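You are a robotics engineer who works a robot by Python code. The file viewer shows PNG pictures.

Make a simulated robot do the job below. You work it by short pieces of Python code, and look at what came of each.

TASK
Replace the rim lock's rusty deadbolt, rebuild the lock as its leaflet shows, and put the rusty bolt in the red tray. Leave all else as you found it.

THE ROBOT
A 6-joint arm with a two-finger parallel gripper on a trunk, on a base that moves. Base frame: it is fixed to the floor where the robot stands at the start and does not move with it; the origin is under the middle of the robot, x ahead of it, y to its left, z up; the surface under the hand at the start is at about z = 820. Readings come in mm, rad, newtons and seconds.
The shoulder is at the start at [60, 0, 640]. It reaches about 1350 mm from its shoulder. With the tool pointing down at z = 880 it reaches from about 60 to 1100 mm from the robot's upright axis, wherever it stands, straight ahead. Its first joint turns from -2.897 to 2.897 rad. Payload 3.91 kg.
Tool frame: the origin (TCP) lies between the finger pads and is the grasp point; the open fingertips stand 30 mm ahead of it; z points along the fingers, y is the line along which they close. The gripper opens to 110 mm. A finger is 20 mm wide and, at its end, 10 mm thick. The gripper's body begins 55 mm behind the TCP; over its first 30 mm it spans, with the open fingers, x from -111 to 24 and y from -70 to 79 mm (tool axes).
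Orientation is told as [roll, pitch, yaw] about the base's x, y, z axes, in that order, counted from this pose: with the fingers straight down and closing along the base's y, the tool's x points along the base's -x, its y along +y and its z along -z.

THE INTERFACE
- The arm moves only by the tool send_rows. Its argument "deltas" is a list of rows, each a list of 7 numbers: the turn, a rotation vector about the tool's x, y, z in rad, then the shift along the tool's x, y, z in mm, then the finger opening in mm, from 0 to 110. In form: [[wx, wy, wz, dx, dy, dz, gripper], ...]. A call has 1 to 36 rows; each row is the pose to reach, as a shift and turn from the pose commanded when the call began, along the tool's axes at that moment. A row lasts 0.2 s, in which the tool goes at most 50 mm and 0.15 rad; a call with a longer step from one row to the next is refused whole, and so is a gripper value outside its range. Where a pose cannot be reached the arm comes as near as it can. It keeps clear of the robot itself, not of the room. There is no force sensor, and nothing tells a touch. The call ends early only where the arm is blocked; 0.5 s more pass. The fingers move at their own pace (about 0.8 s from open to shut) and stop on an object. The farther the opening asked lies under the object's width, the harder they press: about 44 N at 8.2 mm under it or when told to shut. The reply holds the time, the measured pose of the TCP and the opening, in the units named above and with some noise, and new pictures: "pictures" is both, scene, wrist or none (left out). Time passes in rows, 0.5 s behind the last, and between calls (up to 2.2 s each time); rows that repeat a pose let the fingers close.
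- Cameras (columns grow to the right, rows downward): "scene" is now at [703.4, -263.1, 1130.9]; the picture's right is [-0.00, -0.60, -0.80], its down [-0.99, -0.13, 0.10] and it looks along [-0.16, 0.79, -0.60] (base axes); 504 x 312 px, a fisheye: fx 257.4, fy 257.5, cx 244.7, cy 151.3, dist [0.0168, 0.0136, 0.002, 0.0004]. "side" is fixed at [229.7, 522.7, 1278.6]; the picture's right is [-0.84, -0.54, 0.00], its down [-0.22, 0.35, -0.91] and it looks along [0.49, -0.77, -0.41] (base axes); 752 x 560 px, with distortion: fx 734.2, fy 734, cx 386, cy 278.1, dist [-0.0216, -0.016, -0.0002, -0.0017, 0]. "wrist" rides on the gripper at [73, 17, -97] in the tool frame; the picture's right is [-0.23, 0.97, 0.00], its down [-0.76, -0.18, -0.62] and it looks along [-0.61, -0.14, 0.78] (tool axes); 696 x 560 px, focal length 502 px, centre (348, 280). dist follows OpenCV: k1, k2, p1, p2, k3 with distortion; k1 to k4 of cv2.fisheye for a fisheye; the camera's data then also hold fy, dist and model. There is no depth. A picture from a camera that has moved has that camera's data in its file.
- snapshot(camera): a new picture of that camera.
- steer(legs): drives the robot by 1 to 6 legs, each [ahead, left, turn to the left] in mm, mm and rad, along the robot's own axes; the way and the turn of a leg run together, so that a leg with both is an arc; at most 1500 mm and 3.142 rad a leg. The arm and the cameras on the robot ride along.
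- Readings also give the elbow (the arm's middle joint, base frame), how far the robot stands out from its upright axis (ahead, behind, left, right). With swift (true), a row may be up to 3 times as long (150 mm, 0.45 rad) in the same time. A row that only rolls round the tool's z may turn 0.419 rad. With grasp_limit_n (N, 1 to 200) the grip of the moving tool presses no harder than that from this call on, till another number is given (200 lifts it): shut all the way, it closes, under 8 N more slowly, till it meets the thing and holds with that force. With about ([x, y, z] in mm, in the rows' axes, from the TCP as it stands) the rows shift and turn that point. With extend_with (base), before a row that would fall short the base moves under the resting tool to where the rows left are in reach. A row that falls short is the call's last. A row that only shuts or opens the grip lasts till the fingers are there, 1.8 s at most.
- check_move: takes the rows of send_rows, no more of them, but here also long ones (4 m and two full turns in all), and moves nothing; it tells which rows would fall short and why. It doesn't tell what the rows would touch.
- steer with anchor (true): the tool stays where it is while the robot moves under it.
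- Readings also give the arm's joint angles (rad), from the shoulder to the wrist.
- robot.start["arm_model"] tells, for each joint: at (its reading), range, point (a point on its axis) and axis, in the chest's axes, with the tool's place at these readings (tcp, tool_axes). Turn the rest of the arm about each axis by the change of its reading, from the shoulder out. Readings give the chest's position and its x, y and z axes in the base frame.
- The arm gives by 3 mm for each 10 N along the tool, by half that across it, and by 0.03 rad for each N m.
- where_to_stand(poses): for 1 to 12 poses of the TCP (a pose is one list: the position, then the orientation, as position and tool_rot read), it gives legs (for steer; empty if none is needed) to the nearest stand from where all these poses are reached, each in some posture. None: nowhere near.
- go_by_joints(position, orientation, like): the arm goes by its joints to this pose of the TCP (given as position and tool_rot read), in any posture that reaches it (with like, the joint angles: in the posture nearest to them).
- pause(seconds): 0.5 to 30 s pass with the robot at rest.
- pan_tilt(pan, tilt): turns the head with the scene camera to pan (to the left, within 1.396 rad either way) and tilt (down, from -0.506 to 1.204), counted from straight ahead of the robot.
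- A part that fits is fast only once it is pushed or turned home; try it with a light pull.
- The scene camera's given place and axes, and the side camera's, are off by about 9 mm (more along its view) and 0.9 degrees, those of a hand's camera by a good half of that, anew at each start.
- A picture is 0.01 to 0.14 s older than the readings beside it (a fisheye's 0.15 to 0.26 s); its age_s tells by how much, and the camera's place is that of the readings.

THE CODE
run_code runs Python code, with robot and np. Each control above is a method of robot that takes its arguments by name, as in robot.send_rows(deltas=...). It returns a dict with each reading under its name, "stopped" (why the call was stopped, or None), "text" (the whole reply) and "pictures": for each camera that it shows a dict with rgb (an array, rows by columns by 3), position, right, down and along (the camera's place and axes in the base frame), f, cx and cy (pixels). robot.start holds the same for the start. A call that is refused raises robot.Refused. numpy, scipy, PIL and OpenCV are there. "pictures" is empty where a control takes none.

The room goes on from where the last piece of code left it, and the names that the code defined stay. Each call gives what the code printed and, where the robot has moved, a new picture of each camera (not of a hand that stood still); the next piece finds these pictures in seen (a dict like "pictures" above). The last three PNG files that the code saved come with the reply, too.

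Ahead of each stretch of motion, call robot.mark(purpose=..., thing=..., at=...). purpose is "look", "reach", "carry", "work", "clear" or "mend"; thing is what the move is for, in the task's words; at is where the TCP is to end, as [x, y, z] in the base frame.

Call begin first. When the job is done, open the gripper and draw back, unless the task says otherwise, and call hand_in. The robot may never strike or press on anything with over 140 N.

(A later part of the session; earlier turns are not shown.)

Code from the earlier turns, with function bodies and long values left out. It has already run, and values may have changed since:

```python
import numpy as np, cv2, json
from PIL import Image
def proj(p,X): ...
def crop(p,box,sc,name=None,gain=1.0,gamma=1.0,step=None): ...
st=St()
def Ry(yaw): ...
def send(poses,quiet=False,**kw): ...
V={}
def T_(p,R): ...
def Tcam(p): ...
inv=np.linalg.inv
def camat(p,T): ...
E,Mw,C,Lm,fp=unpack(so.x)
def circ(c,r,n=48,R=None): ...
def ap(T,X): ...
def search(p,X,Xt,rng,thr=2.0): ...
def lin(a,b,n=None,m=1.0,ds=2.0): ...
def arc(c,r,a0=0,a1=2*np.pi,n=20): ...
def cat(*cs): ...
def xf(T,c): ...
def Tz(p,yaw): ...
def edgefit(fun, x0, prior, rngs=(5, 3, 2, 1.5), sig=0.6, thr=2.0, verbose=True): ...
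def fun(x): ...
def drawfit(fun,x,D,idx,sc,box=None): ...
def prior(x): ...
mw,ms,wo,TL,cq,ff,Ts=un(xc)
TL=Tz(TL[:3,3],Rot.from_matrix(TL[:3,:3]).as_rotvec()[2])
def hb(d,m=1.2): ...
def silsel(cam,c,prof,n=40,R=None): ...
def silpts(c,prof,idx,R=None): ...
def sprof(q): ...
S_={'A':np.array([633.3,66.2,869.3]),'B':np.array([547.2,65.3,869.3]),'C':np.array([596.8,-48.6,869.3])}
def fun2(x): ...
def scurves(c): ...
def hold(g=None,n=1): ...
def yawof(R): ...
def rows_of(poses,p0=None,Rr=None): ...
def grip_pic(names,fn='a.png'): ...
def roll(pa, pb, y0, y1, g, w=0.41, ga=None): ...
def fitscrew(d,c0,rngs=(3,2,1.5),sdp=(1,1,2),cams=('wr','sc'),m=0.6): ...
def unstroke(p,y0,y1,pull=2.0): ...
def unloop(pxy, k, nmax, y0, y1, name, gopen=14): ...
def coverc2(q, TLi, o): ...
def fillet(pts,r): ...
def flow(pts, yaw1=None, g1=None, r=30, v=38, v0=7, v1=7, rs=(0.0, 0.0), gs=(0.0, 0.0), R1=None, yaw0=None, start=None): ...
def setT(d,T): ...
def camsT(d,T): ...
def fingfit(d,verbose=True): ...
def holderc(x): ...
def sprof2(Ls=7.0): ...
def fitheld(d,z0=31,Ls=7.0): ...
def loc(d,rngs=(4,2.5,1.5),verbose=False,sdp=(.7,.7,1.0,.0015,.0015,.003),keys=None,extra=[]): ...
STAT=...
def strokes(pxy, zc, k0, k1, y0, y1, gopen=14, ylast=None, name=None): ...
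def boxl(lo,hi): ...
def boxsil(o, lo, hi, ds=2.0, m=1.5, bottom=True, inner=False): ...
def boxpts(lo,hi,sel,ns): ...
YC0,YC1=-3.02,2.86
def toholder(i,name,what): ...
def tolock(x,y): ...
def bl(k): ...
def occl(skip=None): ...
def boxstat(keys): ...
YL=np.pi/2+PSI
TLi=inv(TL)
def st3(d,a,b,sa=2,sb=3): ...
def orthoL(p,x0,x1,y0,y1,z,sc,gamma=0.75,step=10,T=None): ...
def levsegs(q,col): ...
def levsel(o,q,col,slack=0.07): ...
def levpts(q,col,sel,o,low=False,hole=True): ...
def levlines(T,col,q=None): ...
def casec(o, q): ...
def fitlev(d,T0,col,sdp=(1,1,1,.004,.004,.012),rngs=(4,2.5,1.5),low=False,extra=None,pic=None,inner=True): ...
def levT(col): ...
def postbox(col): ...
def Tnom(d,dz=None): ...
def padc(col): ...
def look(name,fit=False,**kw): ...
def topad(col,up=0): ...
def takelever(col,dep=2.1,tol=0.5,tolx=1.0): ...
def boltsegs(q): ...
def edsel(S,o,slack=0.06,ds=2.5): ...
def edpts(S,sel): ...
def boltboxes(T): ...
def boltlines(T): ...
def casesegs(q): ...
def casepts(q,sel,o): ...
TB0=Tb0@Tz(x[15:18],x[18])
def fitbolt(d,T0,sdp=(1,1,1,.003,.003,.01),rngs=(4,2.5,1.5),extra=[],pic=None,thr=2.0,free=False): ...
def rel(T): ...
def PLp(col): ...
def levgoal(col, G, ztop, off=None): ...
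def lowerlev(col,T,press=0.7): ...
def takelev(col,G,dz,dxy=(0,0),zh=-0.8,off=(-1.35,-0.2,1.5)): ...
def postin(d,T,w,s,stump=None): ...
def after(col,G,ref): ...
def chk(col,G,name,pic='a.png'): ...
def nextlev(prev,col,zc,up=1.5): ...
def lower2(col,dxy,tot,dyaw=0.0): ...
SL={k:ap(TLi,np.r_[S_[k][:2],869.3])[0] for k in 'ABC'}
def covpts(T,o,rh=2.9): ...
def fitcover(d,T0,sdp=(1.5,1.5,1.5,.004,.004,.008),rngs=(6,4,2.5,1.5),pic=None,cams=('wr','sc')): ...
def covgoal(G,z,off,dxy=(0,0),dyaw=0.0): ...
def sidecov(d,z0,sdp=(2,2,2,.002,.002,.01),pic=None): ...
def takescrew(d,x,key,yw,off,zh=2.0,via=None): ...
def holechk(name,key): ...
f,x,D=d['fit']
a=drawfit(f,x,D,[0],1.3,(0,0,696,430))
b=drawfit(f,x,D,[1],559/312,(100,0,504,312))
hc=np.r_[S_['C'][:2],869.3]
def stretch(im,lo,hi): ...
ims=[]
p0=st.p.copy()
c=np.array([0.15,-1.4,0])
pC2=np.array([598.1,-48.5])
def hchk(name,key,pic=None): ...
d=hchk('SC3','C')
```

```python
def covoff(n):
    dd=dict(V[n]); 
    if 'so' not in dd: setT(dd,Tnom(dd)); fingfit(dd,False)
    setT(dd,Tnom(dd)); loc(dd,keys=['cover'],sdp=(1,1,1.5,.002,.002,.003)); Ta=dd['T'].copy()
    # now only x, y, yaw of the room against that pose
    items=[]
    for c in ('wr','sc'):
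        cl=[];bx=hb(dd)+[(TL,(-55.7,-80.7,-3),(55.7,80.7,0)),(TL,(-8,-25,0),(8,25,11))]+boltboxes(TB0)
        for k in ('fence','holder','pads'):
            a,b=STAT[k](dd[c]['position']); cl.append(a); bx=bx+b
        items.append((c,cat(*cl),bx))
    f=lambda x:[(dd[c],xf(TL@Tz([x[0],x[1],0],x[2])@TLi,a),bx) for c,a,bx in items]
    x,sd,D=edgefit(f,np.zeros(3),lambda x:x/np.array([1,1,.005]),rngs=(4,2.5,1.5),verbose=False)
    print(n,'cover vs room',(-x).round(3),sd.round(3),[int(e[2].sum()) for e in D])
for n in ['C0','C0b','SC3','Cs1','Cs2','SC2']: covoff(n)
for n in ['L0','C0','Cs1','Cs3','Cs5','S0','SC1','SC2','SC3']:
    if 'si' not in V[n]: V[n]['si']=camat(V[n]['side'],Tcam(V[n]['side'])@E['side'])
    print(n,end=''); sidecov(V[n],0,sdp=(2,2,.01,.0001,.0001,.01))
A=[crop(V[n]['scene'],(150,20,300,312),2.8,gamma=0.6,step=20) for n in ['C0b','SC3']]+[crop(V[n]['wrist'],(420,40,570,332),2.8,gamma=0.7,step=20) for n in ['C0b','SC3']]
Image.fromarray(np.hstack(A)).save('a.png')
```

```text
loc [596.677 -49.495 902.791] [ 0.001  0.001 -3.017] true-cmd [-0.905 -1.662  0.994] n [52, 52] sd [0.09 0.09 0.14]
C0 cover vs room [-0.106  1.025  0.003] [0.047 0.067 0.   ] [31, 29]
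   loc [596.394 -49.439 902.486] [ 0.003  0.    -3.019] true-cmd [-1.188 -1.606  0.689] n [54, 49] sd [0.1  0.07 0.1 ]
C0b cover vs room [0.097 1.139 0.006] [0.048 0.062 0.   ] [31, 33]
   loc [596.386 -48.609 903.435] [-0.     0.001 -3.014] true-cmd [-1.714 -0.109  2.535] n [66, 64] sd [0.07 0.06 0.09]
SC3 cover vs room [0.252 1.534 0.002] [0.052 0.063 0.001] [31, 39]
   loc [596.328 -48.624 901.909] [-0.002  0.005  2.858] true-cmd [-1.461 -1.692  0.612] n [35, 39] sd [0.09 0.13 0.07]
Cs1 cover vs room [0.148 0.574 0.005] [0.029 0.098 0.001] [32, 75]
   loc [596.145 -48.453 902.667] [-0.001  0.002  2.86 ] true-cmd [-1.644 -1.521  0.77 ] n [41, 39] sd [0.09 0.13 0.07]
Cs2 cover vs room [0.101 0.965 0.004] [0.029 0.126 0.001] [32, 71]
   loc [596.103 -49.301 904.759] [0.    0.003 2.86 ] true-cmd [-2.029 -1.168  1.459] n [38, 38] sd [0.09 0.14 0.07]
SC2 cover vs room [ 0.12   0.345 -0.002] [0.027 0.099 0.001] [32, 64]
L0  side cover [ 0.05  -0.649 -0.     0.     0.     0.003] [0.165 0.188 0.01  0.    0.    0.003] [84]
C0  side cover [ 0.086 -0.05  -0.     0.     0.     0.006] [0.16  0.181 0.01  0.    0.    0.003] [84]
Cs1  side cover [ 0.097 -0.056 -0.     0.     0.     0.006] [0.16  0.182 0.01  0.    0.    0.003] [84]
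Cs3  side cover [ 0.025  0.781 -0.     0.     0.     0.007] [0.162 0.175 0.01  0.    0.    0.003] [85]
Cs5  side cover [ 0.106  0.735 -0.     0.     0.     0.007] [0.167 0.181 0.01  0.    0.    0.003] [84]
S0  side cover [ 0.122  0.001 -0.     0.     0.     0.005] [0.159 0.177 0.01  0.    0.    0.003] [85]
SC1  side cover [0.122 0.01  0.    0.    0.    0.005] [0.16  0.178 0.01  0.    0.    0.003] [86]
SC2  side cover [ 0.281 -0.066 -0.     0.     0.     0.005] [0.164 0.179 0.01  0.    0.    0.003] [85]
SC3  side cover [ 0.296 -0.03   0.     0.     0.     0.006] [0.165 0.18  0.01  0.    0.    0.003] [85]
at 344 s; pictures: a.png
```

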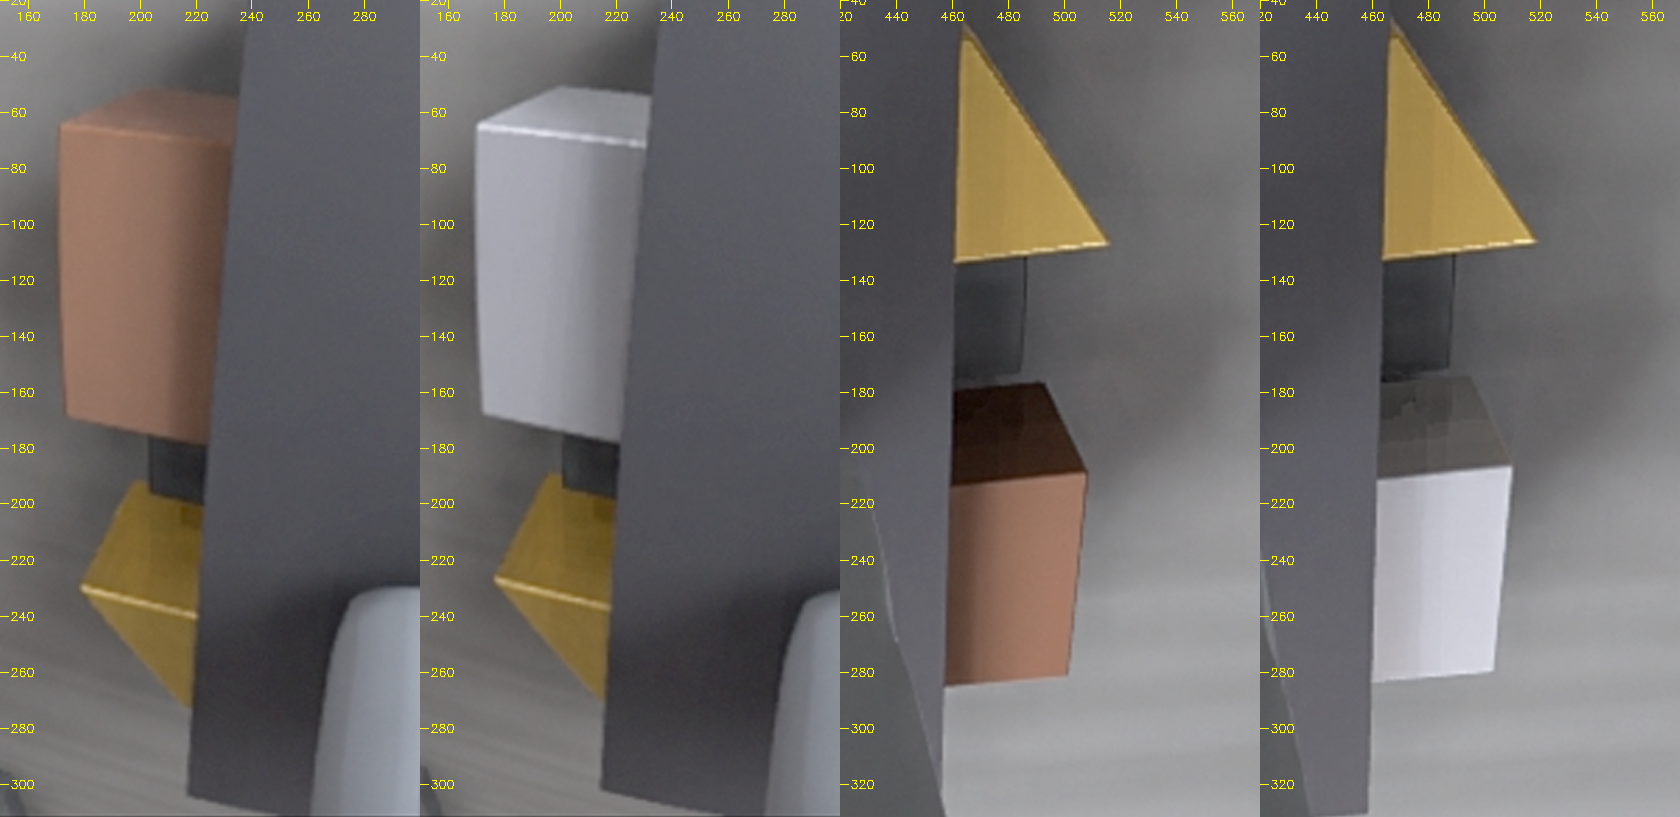

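```python
def tstroke(pxy,h,y0,y1,gopen,name,yend=None,yfrom=None):
    # h: head base over the cover at the start of the stroke; turn from y1 (high) down to y0
    pa=np.r_[pxy,899.4+max(h,0)]; pb=np.r_[pxy,899.4+max(h-0.75,0)]
    yf=y0 if yfrom is None else yfrom
    send(hold(gopen)+roll(pa,pa,yf,y1,gopen)+[(pa,Ry(y1),0)],quiet=True)
    look(name+'a')
    send(roll((pa+pb)/2,pb,y1,y0 if yend is None else yend,0))
    return look(name+'b')
def hrep(n):
    d=V[n]; tip,cv_=fitheld(d); zt=ap(inv(d['T']),cv_[0].mean(0))[0][2]
    loc(d,keys=['cover'],sdp=(1,1,1.5,.002,.002,.003))
    print(n,'   head base over cover',round(d['T'][2,3]-zt-869.3,2),'z_tool',round(zt,2))
def head_pic(names,fn,sc=6):
    A=[crop(V[n]['wrist'],(318,172,363,227),sc,gamma=0.6) for n in names]; B_=[crop(V[n]['scene'],(315,225,360,280),sc,gamma=0.6) for n in names]
    Image.fromarray(np.vstack([np.hstack(A),np.hstack(B_)])).save(fn)
for k,h in [(2,3.1),(3,2.35),(4,1.6)]:
    d=tstroke(pC2,h,YC0,YC1,13,'TC%d'%k)
for k in (2,3,4): hrep('TC%db'%k)
head_pic(['TC2a','TC2b','TC3a','TC3b','TC4a','TC4b'],'a.png')
print('now',end=''); sidecov(d,0,sdp=(2,2,.01,.0001,.0001,.01))
```

```text
t 352.2 pos [596.9, -45.7, 903.8] rot [-0.003, -0.001, -3.021] grip 7.9 stopped None
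   cmd [598.1  -48.5  901.75] [ 0.    0.   -3.02] meas-cmd [-1.2   2.8   2.05] [ 0.003  0.001 -0.001] J [0.089, -0.077, 0.0, 1.958, 0.003, 1.258, 2.932]
t 360.7 pos [597.8, -46.1, 903.9] rot [-0.004, 0.001, -3.02] grip 7.7 stopped None
   cmd [598.1 -48.5 901. ] [ 0.    0.   -3.02] meas-cmd [-0.3  2.4  2.9] [ 0.004 -0.001  0.   ] J [0.087, -0.075, 0.0, 1.96, 0.002, 1.255, 2.934]
t 368.9 pos [597.6, -46.2, 903.9] rot [0.0, 0.0, -3.025] grip 7.2 stopped None
   cmd [598.1  -48.5  900.25] [ 0.    0.   -3.02] meas-cmd [-0.5   2.3   3.65] [ 0.     0.    -0.005] J [0.086, -0.075, 0.0, 1.96, 0.0, 1.255, 2.939]
   held [ 0.223 -0.233 31.471  0.017 -0.001  6.729] tip tool [ 0.218 -0.35  38.2  ] tip [596.813 -48.722 864.45 ] [28, 6, 21, 16]
   loc [595.86  -48.561 902.999] [-0.     0.002 -3.023] true-cmd [-2.24  -0.061  1.249] n [65, 55] sd [0.11 0.08 0.1 ]
TC2b    head base over cover 2.23 z_tool 31.47
   held [-0.069 -0.146 31.283 -0.018 -0.002  6.248] tip tool [-0.081 -0.036 37.53 ] tip [596.553 -49.069 864.37 ] [26, 7, 26, 14]
   loc [596.469 -48.563 902.01 ] [-0.001  0.003 -3.021] true-cmd [-1.631 -0.063  1.01 ] n [65, 58] sd [0.09 0.08 0.1 ]
TC3b    head base over cover 1.43 z_tool 31.28
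   held [ 0.16  -0.305 32.054  0.046 -0.011  5.58 ] tip tool [ 0.097 -0.561 37.627] tip [596.667 -48.527 863.523] [23, 15, 24, 14]
   loc [596.402 -48.639 901.911] [ 0.     0.002 -3.023] true-cmd [-1.698 -0.139  1.661] n [64, 59] sd [0.07 0.07 0.1 ]
TC4b    head base over cover 0.56 z_tool 32.05
now  side cover [ 0.286 -0.234 -0.     0.     0.     0.005] [0.163 0.179 0.01  0.    0.    0.003] [84]
at 369 s; pictures: scene, wrist, side, a.png
```

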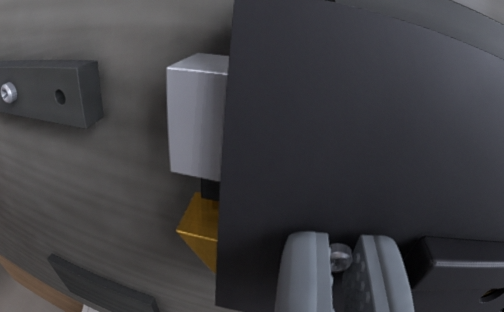

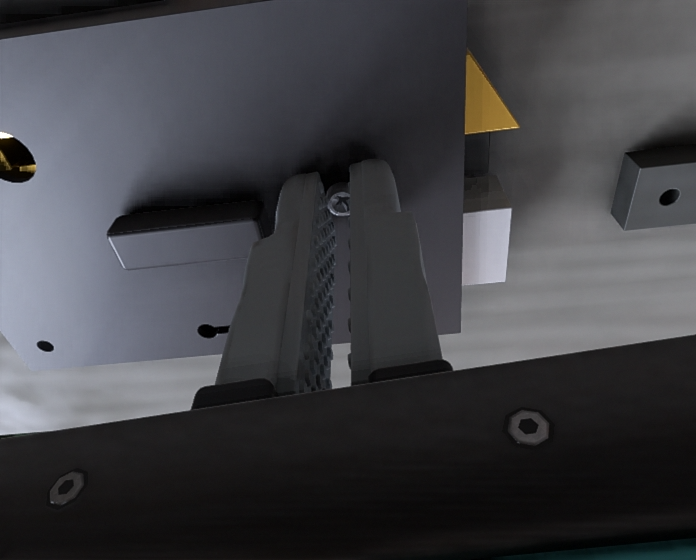

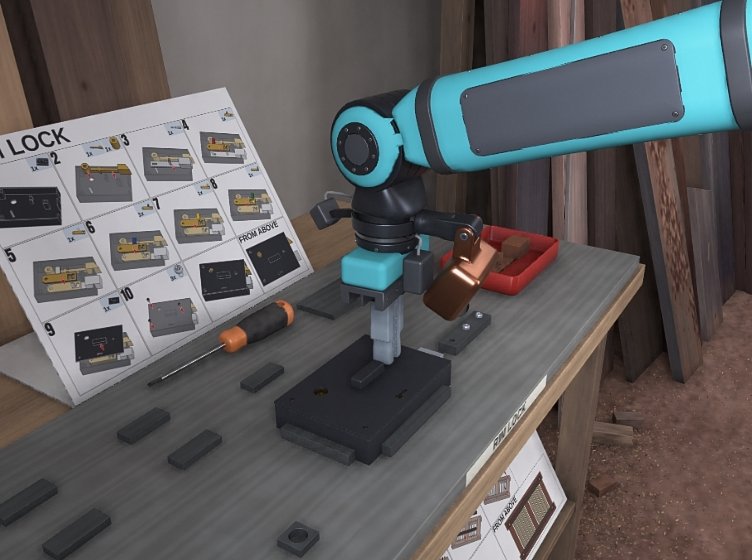

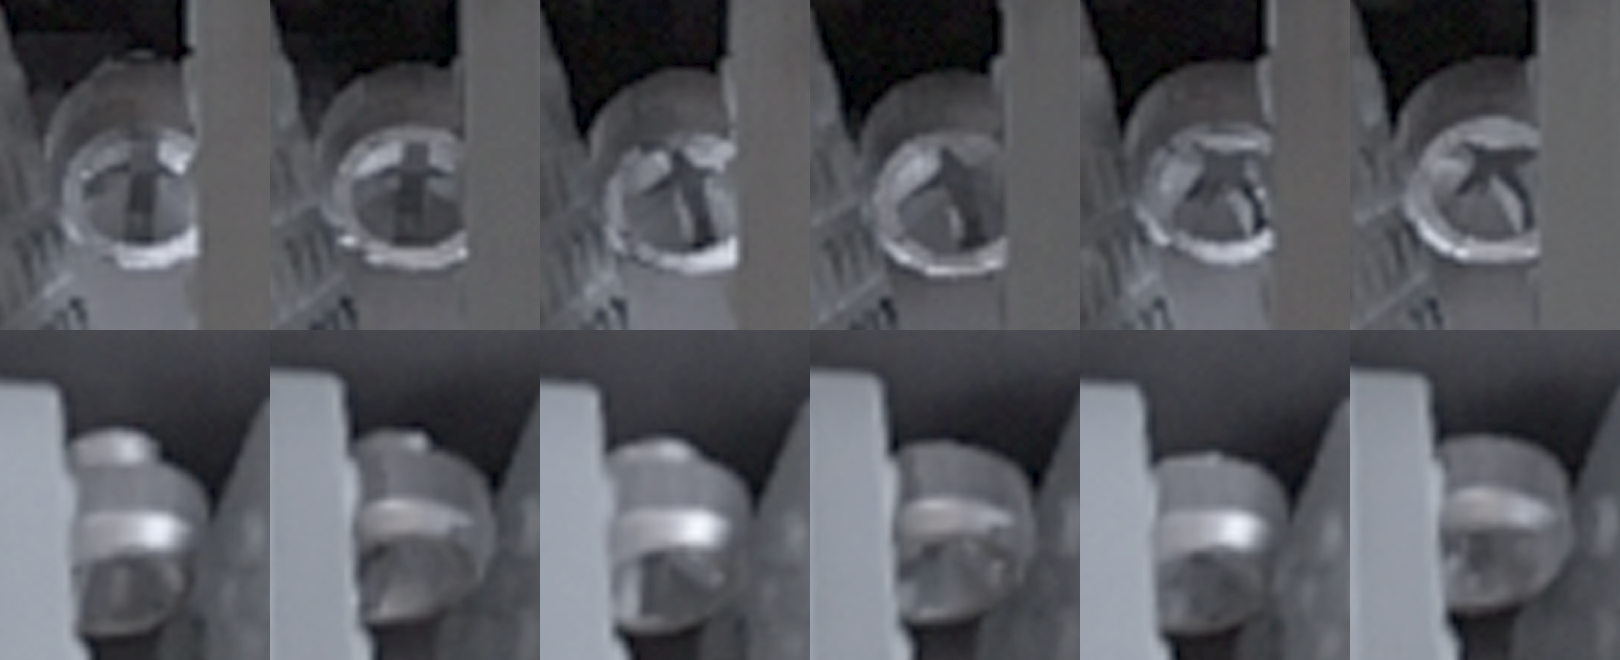

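```python
def tstroke(pxy,h,y0,y1,gopen,name,yend=None,yfrom=None,zc=899.0):
    pa=np.r_[pxy,zc+max(h,0)]; pb=np.r_[pxy,zc+max(h-0.75,0)]
    yf=y0 if yfrom is None else yfrom
    send(hold(gopen)+roll(pa,pa,yf,y1,gopen)+[(pa,Ry(y1),0)],quiet=True)
    look(name+'a')
    send(roll((pa+pb)/2,pb,y1,y0 if yend is None else yend,0))
    return look(name+'b')
d=tstroke(pC2,0.7,YC0,YC1,13,'TC5')
hrep('TC5a'); hrep('TC5b')
head_pic(['TC4a','TC4b','TC5a','TC5b'],'a.png',sc=8)
print('now',end=''); sidecov(d,0,sdp=(2,2,.01,.0001,.0001,.01))
```

```text
t 377.1 pos [595.8, -46.7, 899.9] rot [0.001, -0.002, -3.021] grip 7.7 stopped None
   cmd [598.1 -48.5 899. ] [ 0.    0.   -3.02] meas-cmd [-2.3  1.8  0.9] [-0.001  0.002 -0.001] J [0.086, -0.073, 0.0, 1.962, -0.002, 1.255, 2.937]
   held [ 0.18  -0.214 30.24   0.024  0.005  7.106] tip tool [ 0.218 -0.387 37.344] tip [596.953 -48.8   863.257] [27, 9, 25, 9]
   loc [595.898 -48.755 900.256] [0.001 0.002 2.857] true-cmd [-2.202 -0.255  0.556] n [33, 42] sd [0.09 0.14 0.07]
TC5a    head base over cover 0.72 z_tool 30.24
   held [ 0.609 -0.118 30.943 -0.033  0.005  7.068] tip tool [ 0.643  0.118 38.007] tip [597.291 -49.136 861.894] [28, 10, 26, 6]
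   loc [595.985 -49.675 898.988] [ 0.     0.001 -3.022] true-cmd [-2.115 -1.175 -0.012] n [12, 29] sd [0.09 0.14 0.32]
TC5b    head base over cover -1.25 z_tool 30.94
now  side cover [-0.383  3.505 -0.     0.    -0.    -0.015] [0.327 0.283 0.01  0.    0.    0.005] [38]
at 377 s; pictures: scene, wrist, side, a.png
```

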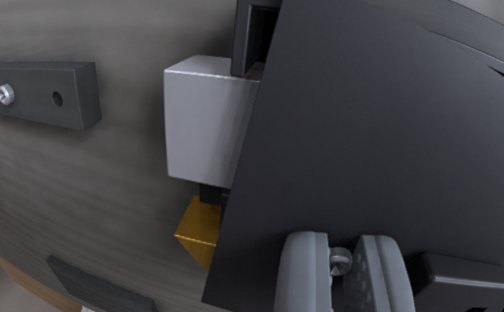

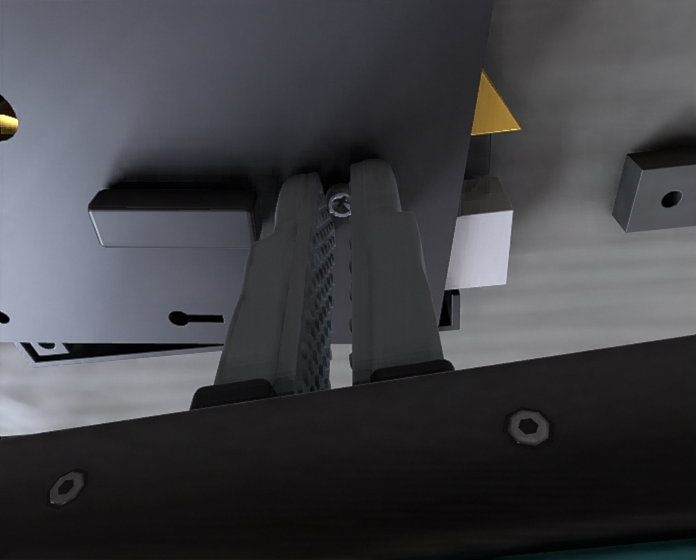

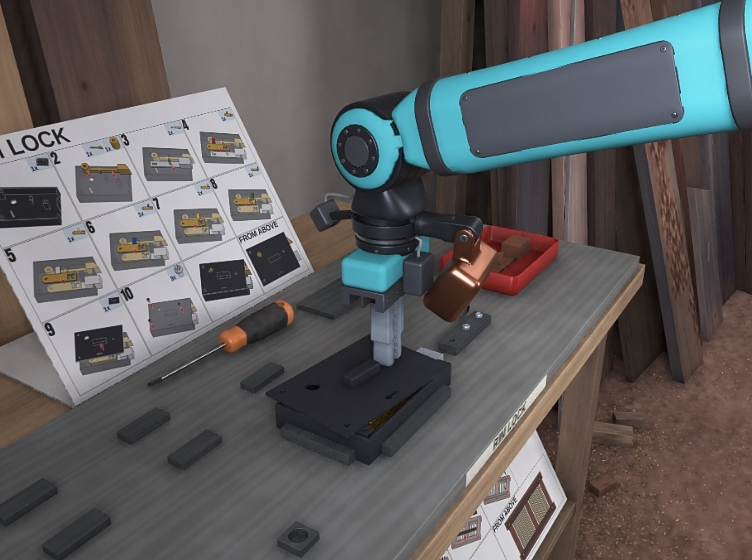

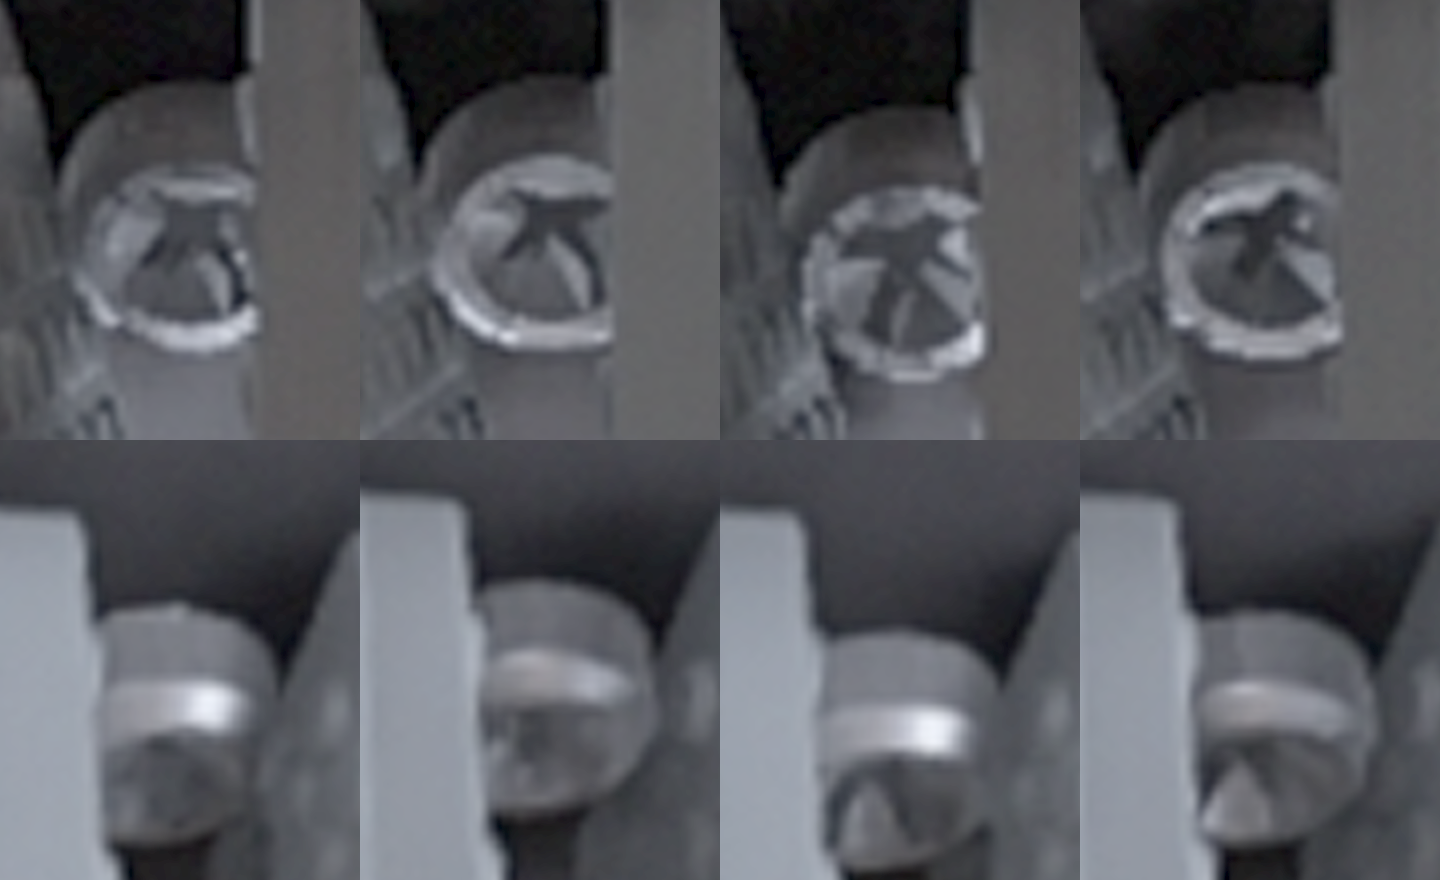

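```python
def aboutC(a):
    c=SL['C']; return TL@Tz([c[0],c[1],0],a)@Tz([-c[0],-c[1],0],0)
def covang(d,rng=(-0.3,0.05),pic=None):
    c=d['si']; hx,hy=cq[0],cq[1]
    base=cat(lin((hx,hy,0),(hx,10,0),30),lin((-10,-hy,0),(-hx,-hy,0),20),lin((hx,hy,-0.3),(hx,hy,-2.7),2),arc((cq[2],cq[3],0),cq[4],n=24),arc((cq[5],cq[6],0),cq[7],-0.8,np.pi+0.8,n=12))
    best=None
    for a in np.arange(rng[0],rng[1],0.006):
        q,n,ok,b=search(c,*xf(aboutC(a),base),1.0,1.0); s=(np.minimum(b,10)*ok).sum()
        if best is None or s>best[0]: best=(s,a)
    a0=best[1]
    f=lambda x:[(c,xf(T_([x[0],x[1],0],np.eye(3))@aboutC(x[2]),base),[])]
    x,sd,D=edgefit(f,np.array([0,0,a0]),lambda x:(x-[0.3,-0.1,a0])/np.array([.5,.5,.05]),rngs=(2.5,1.5,1.2),verbose=False,thr=1.5)
    print('  cover about C',x.round(4),sd.round(4),[int(e[2].sum()) for e in D])
    if pic: Image.fromarray(drawfit(f,x,D,[0],5,(255,315,465,475))).save(pic)
    return x
covang(V['C0']); covang(V['TC5a']); covang(V['TC5b'],pic='a.png')
grip_pic(['TC5a','TC5b'],'b.png')
```

```text
cover about C [-0. -0.  0.] [0.308 0.181 0.004] [81]
  cover about C [ 0. -0. -0.] [0.308 0.177 0.004] [84]
  cover about C [ 0.666  0.369 -0.131] [0.334 0.192 0.004] [73]
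at 377 s; pictures: a.png, b.png
```

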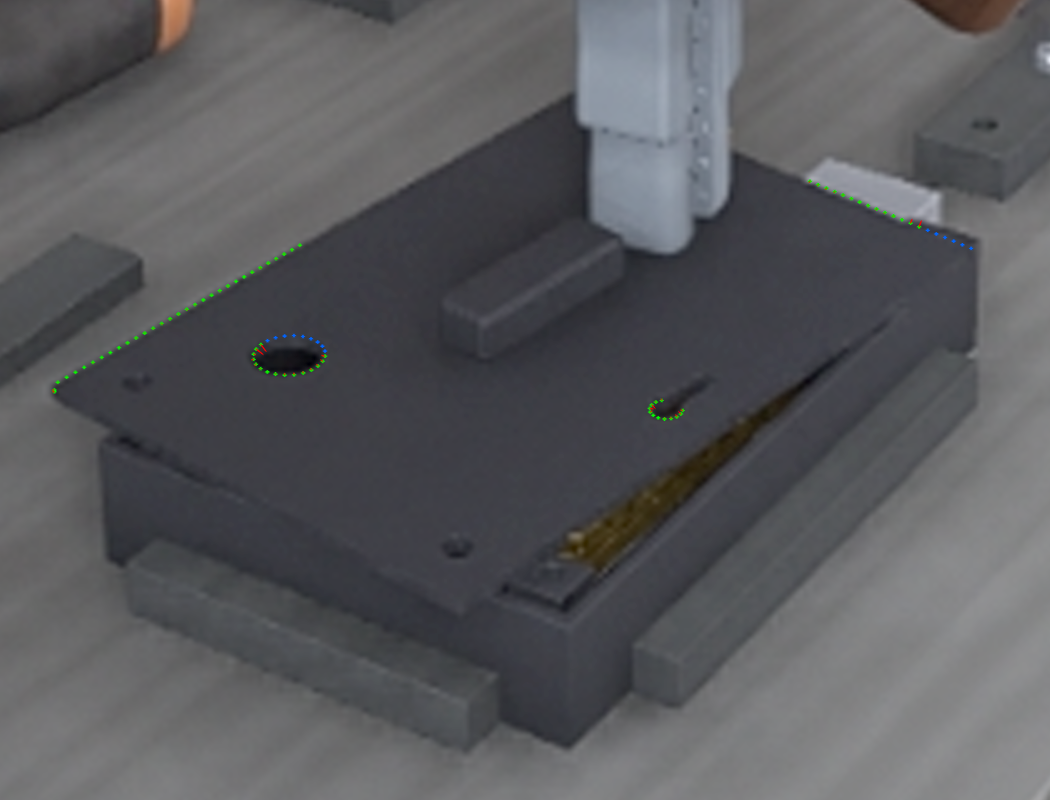

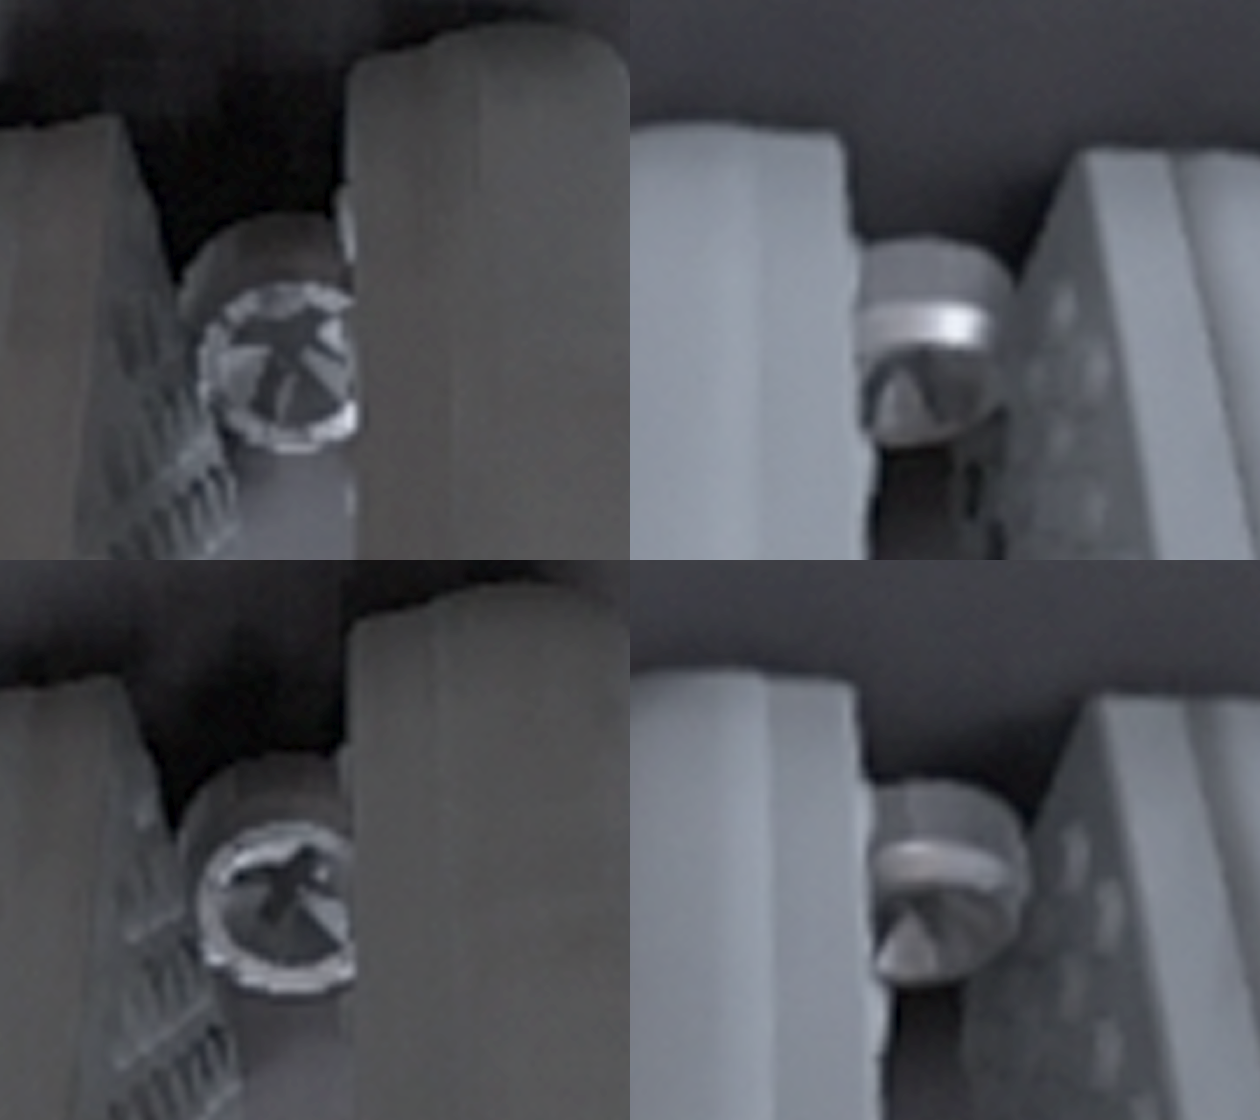

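```python
robot.mark(purpose='mend',thing='cover',at=list(st.p))
y=yawof(st.R)
send([(st.p,Ry(y+0.045),0),(st.p,Ry(y+0.09),0),(st.p,Ry(y+0.13),0),(st.p,Ry(y+0.13),0)])
d=look('TC5c'); x=covang(d,pic='a.png'); print([float('%.4f'%v) for v in x])
grip_pic(['TC5b','TC5c'],'b.png')
```

```text
t 378.1 pos [596.0, -46.8, 900.0] rot [0.001, -0.007, -2.899] grip 7.7 stopped None
   cmd [598.1 -48.5 899. ] [ 0.    0.   -2.89] meas-cmd [-2.1  1.7  1. ] [-0.003  0.007 -0.009] J [0.086, -0.073, 0.0, 1.96, -0.002, 1.258, 2.815]
  cover about C [ 0.72   0.399 -0.13 ] [0.332 0.19  0.004] [73]
[0.7196, 0.3987, -0.13]
at 378 s; pictures: scene, wrist, side, a.png, b.png
```

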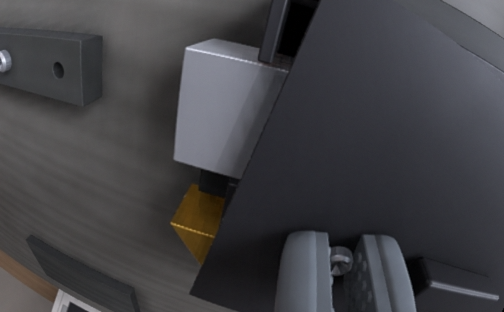

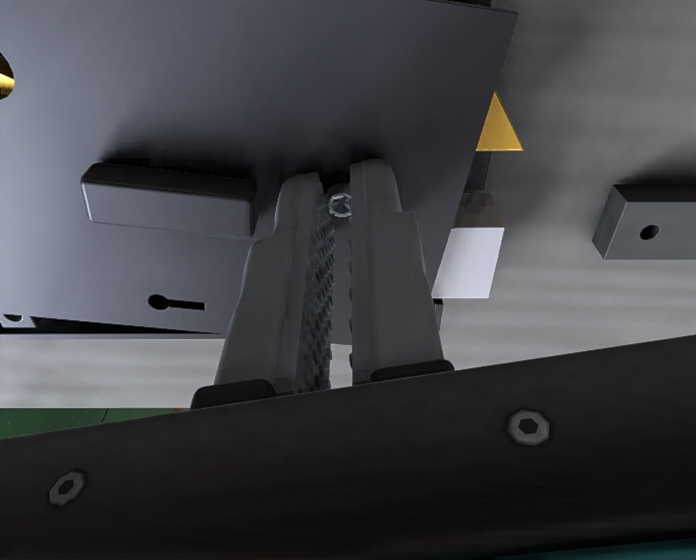

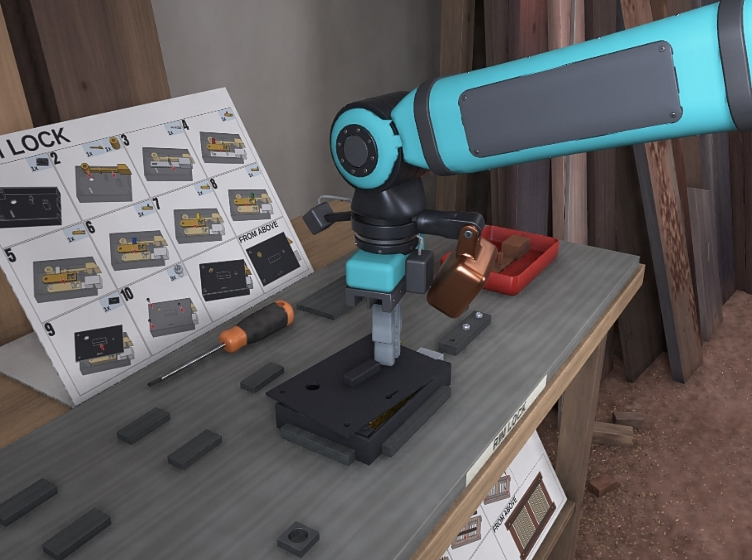

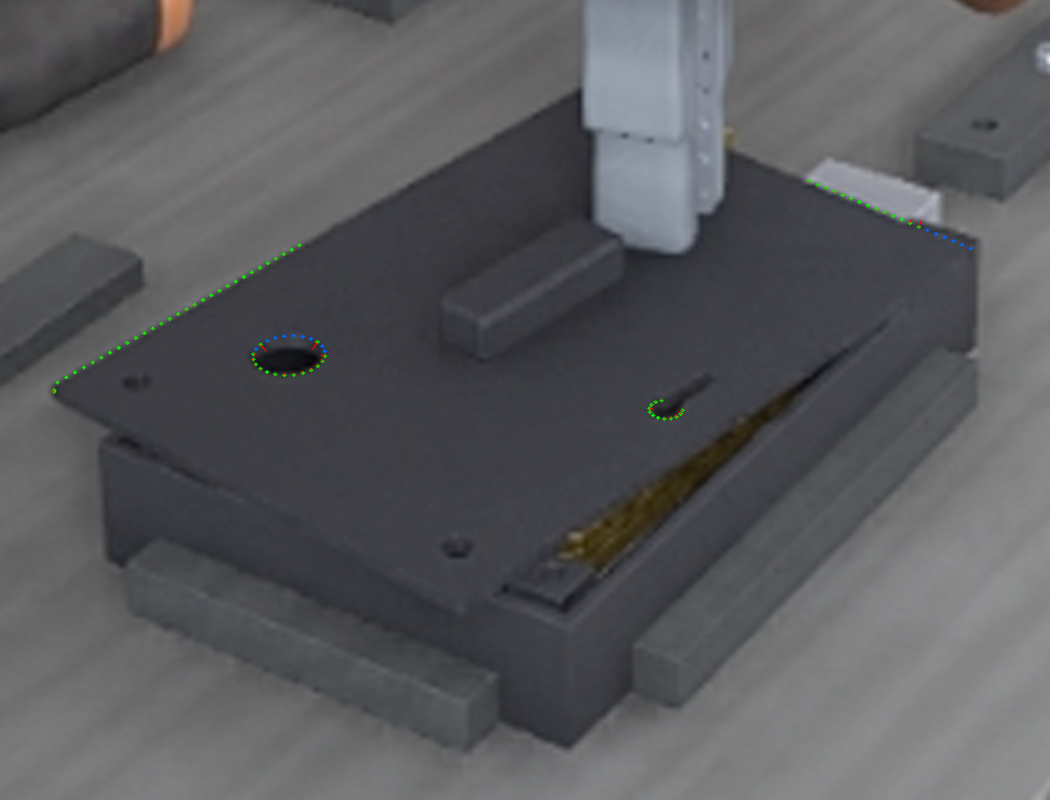

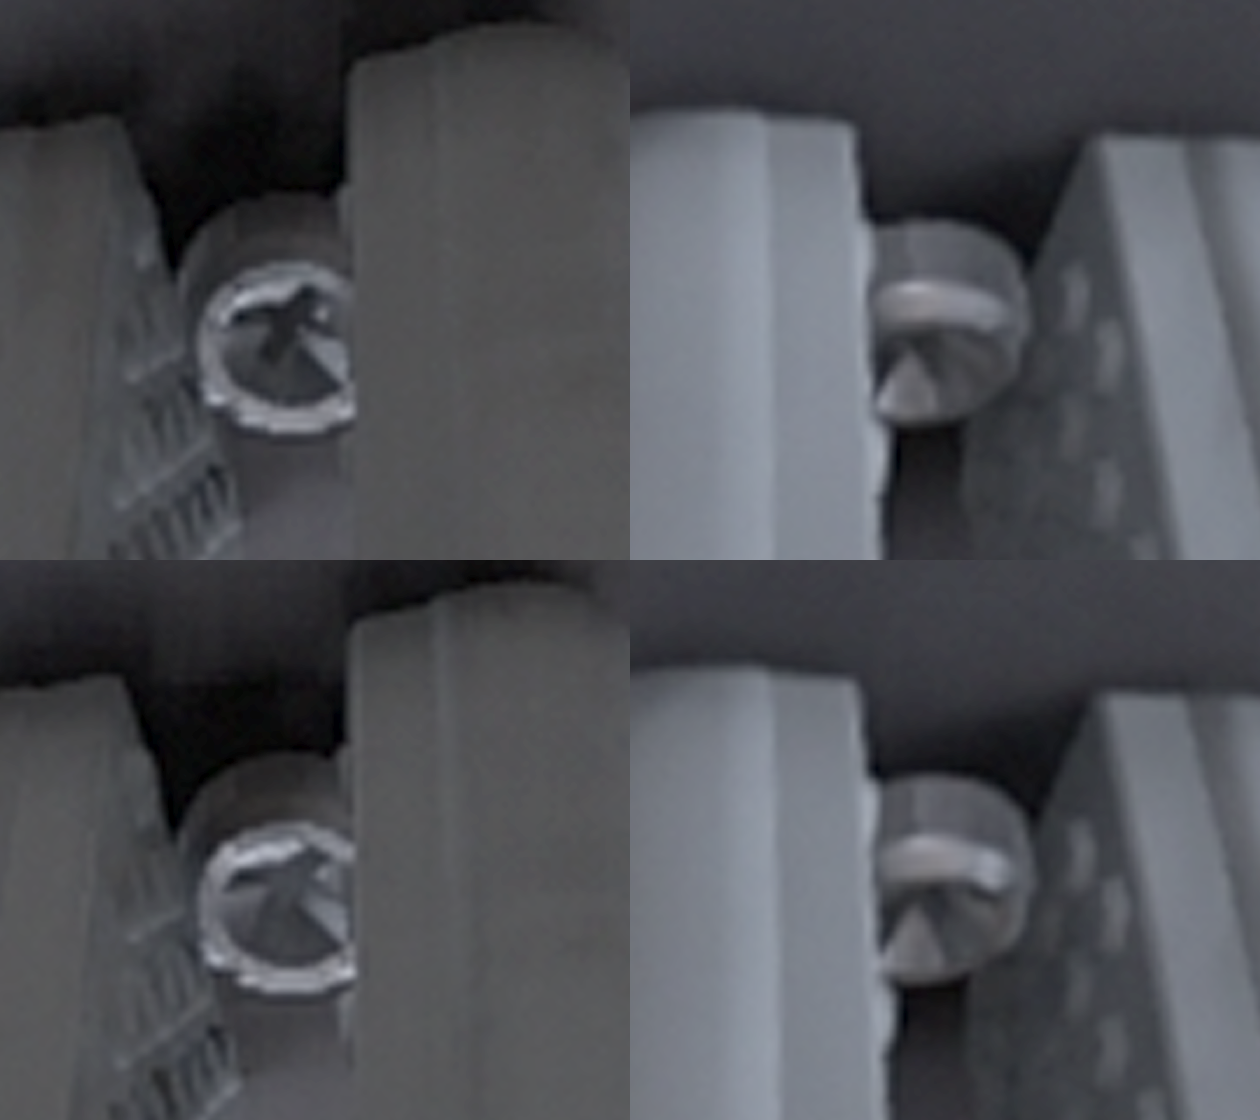

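```python
yk=YL-np.pi-0.131+0.003
Tcv=T_([0.4,0.2,0],np.eye(3))@aboutC(-0.131); pk=ap(Tcv,[0,-1.3,0])[0]+[1.5,0.6,0]; pk[2]=900.6
robot.mark(purpose='mend',thing='cover',at=list(pk))
p0=np.r_[pC2,899.9]
send(roll(p0,p0,yawof(st.R),yk,0)+[(p0,Ry(yk),13)],quiet=True)
ps=flow([np.r_[p0[:2],921],np.r_[pk[:2],921],pk],g1=24,r=9,v1=4,gs=(8,20))
send(ps+ps[-1:])
d=look('K8'); T=fitcover(d,Tcv,pic='a.png'); GC2=inv(d['T'])@T; print(GC2.round(3))
x=covang(d); print(d['T'][:3,:3]@d['so'])
```

```text
t 381.6 pos [598.2, -1.9, 901.9] rot [-0.001, -0.002, -1.69] grip 24.0 stopped None
   cmd [599.092  -2.777 900.6  ] [ 0.     0.    -1.689] meas-cmd [-0.892  0.877  1.3  ] [-0.002  0.001 -0.001] J [0.0, -0.079, 0.0, 1.963, -0.002, 1.255, 1.689]
   cover in tool [ 1.96  0.69 32.59] [ 0.003  0.01  -3.14 ] | lock [ 7.21  1.04 -0.38] [-0.001  0.007 -0.131] n [87, 65] sd [0.036 0.045 0.038 0.001 0.001 0.001]
[[-0.001  1.     0.002  1.963]
 [ 1.     0.001  0.007  0.685]
 [ 0.007  0.002 -1.    32.588]
 [ 0.     0.     0.     1.   ]]
  cover about C [ 0.676  0.4   -0.13 ] [0.33  0.19  0.004] [71]
[0.313 1.702 0.002]
at 382 s; pictures: scene, wrist, side, a.png
```

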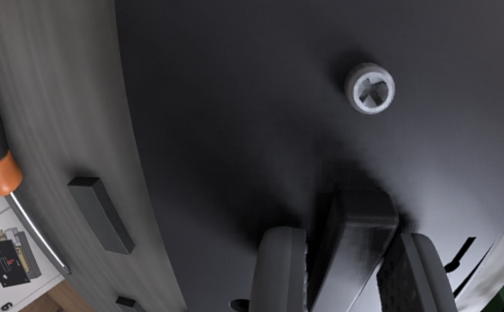

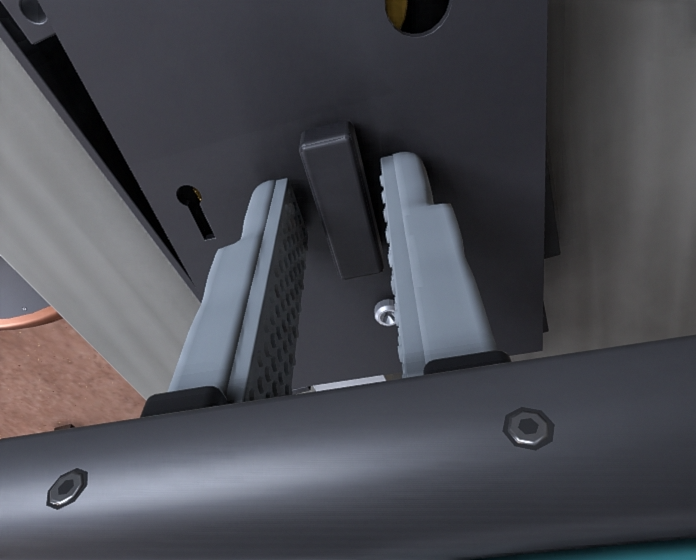

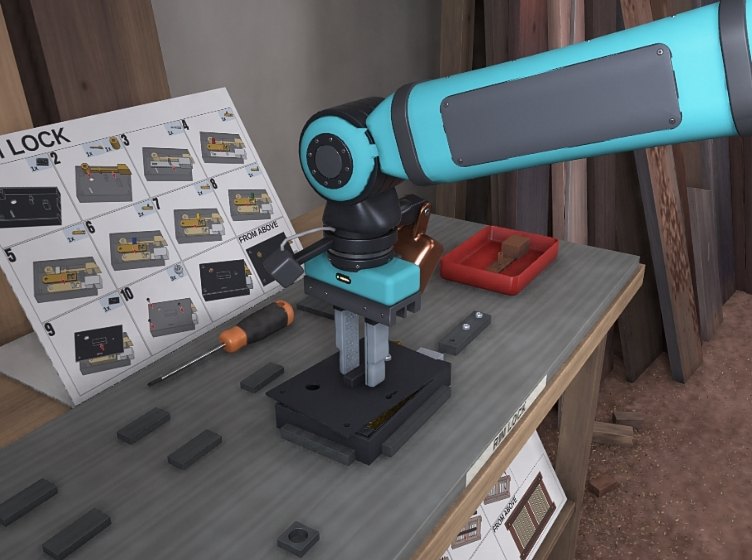

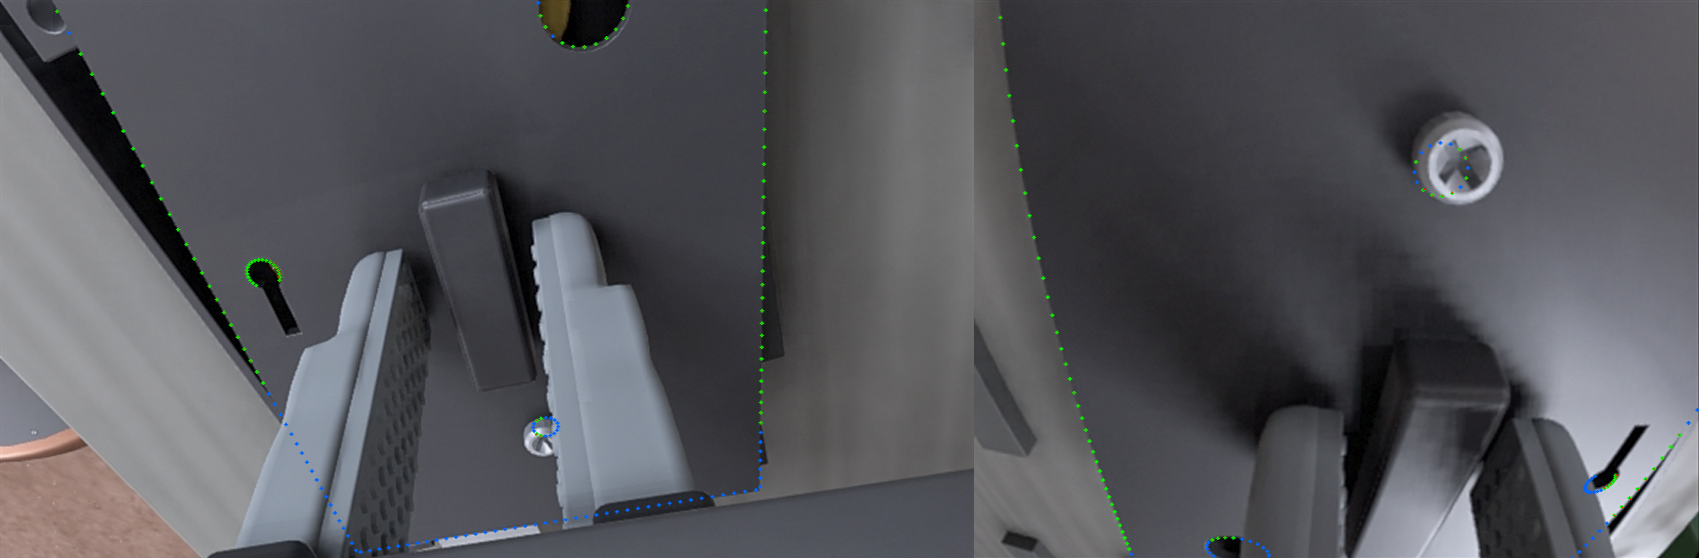

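```python
xs=fitscrew(d,np.r_[S_['C'][:2],869.5],rngs=(6,4,2.5,1.5),sdp=(2,2,2)); print('screw in cover',ap(inv(T),xs)[0].round(2),SL['C'],'lock',ap(TLi,xs)[0].round(2))
send(hold(0),quiet=True); print(st.last['gripper_width'])
d=look('K9'); d['so']=V['K8']['so'].copy(); setT(d,Tnom(d))
Gt=GC2.copy(); Gt[1,3]=0; T=fitcover(d,d['T']@Gt); xs=fitscrew(d,xs,rngs=(4,2.5,1.5),sdp=(2,2,2))
sc_=ap(inv(T),xs)[0]; print('screw in cover',sc_.round(2)); xa=covang(d); xr=covang(V['C0']); print(['%.4f'%v for v in xa],['%.4f'%v for v in xr])
```

```text
screw [596.523 -49.335 868.689] in tool [-45.788   4.438  32.765] n [24, 44]
screw in cover [  3.82 -47.75  -0.25] [  4.906 -45.889   0.003] lock [  4.74 -46.79  -0.61]
13.6
   cover in tool [ 2.05 -0.04 32.48] [ 0.002  0.01  -3.141] | lock [ 6.5   1.23 -0.28] [-0.     0.007 -0.131] n [89, 87] sd [0.035 0.038 0.036 0.001 0.001 0.001]
   screw [596.814 -49.418 869.607] in tool [-45.835   4.736  31.847] n [0, 42]
screw in cover [  4.79 -47.89   0.6 ]
  cover about C [ 0.396  0.535 -0.125] [0.33  0.187 0.004] [74]
  cover about C [-0. -0.  0.] [0.308 0.181 0.004] [81]
['0.3956', '0.5354', '-0.1249'] ['-0.0000', '-0.0000', '0.0000']
at 382 s; pictures: scene, wrist, side
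```

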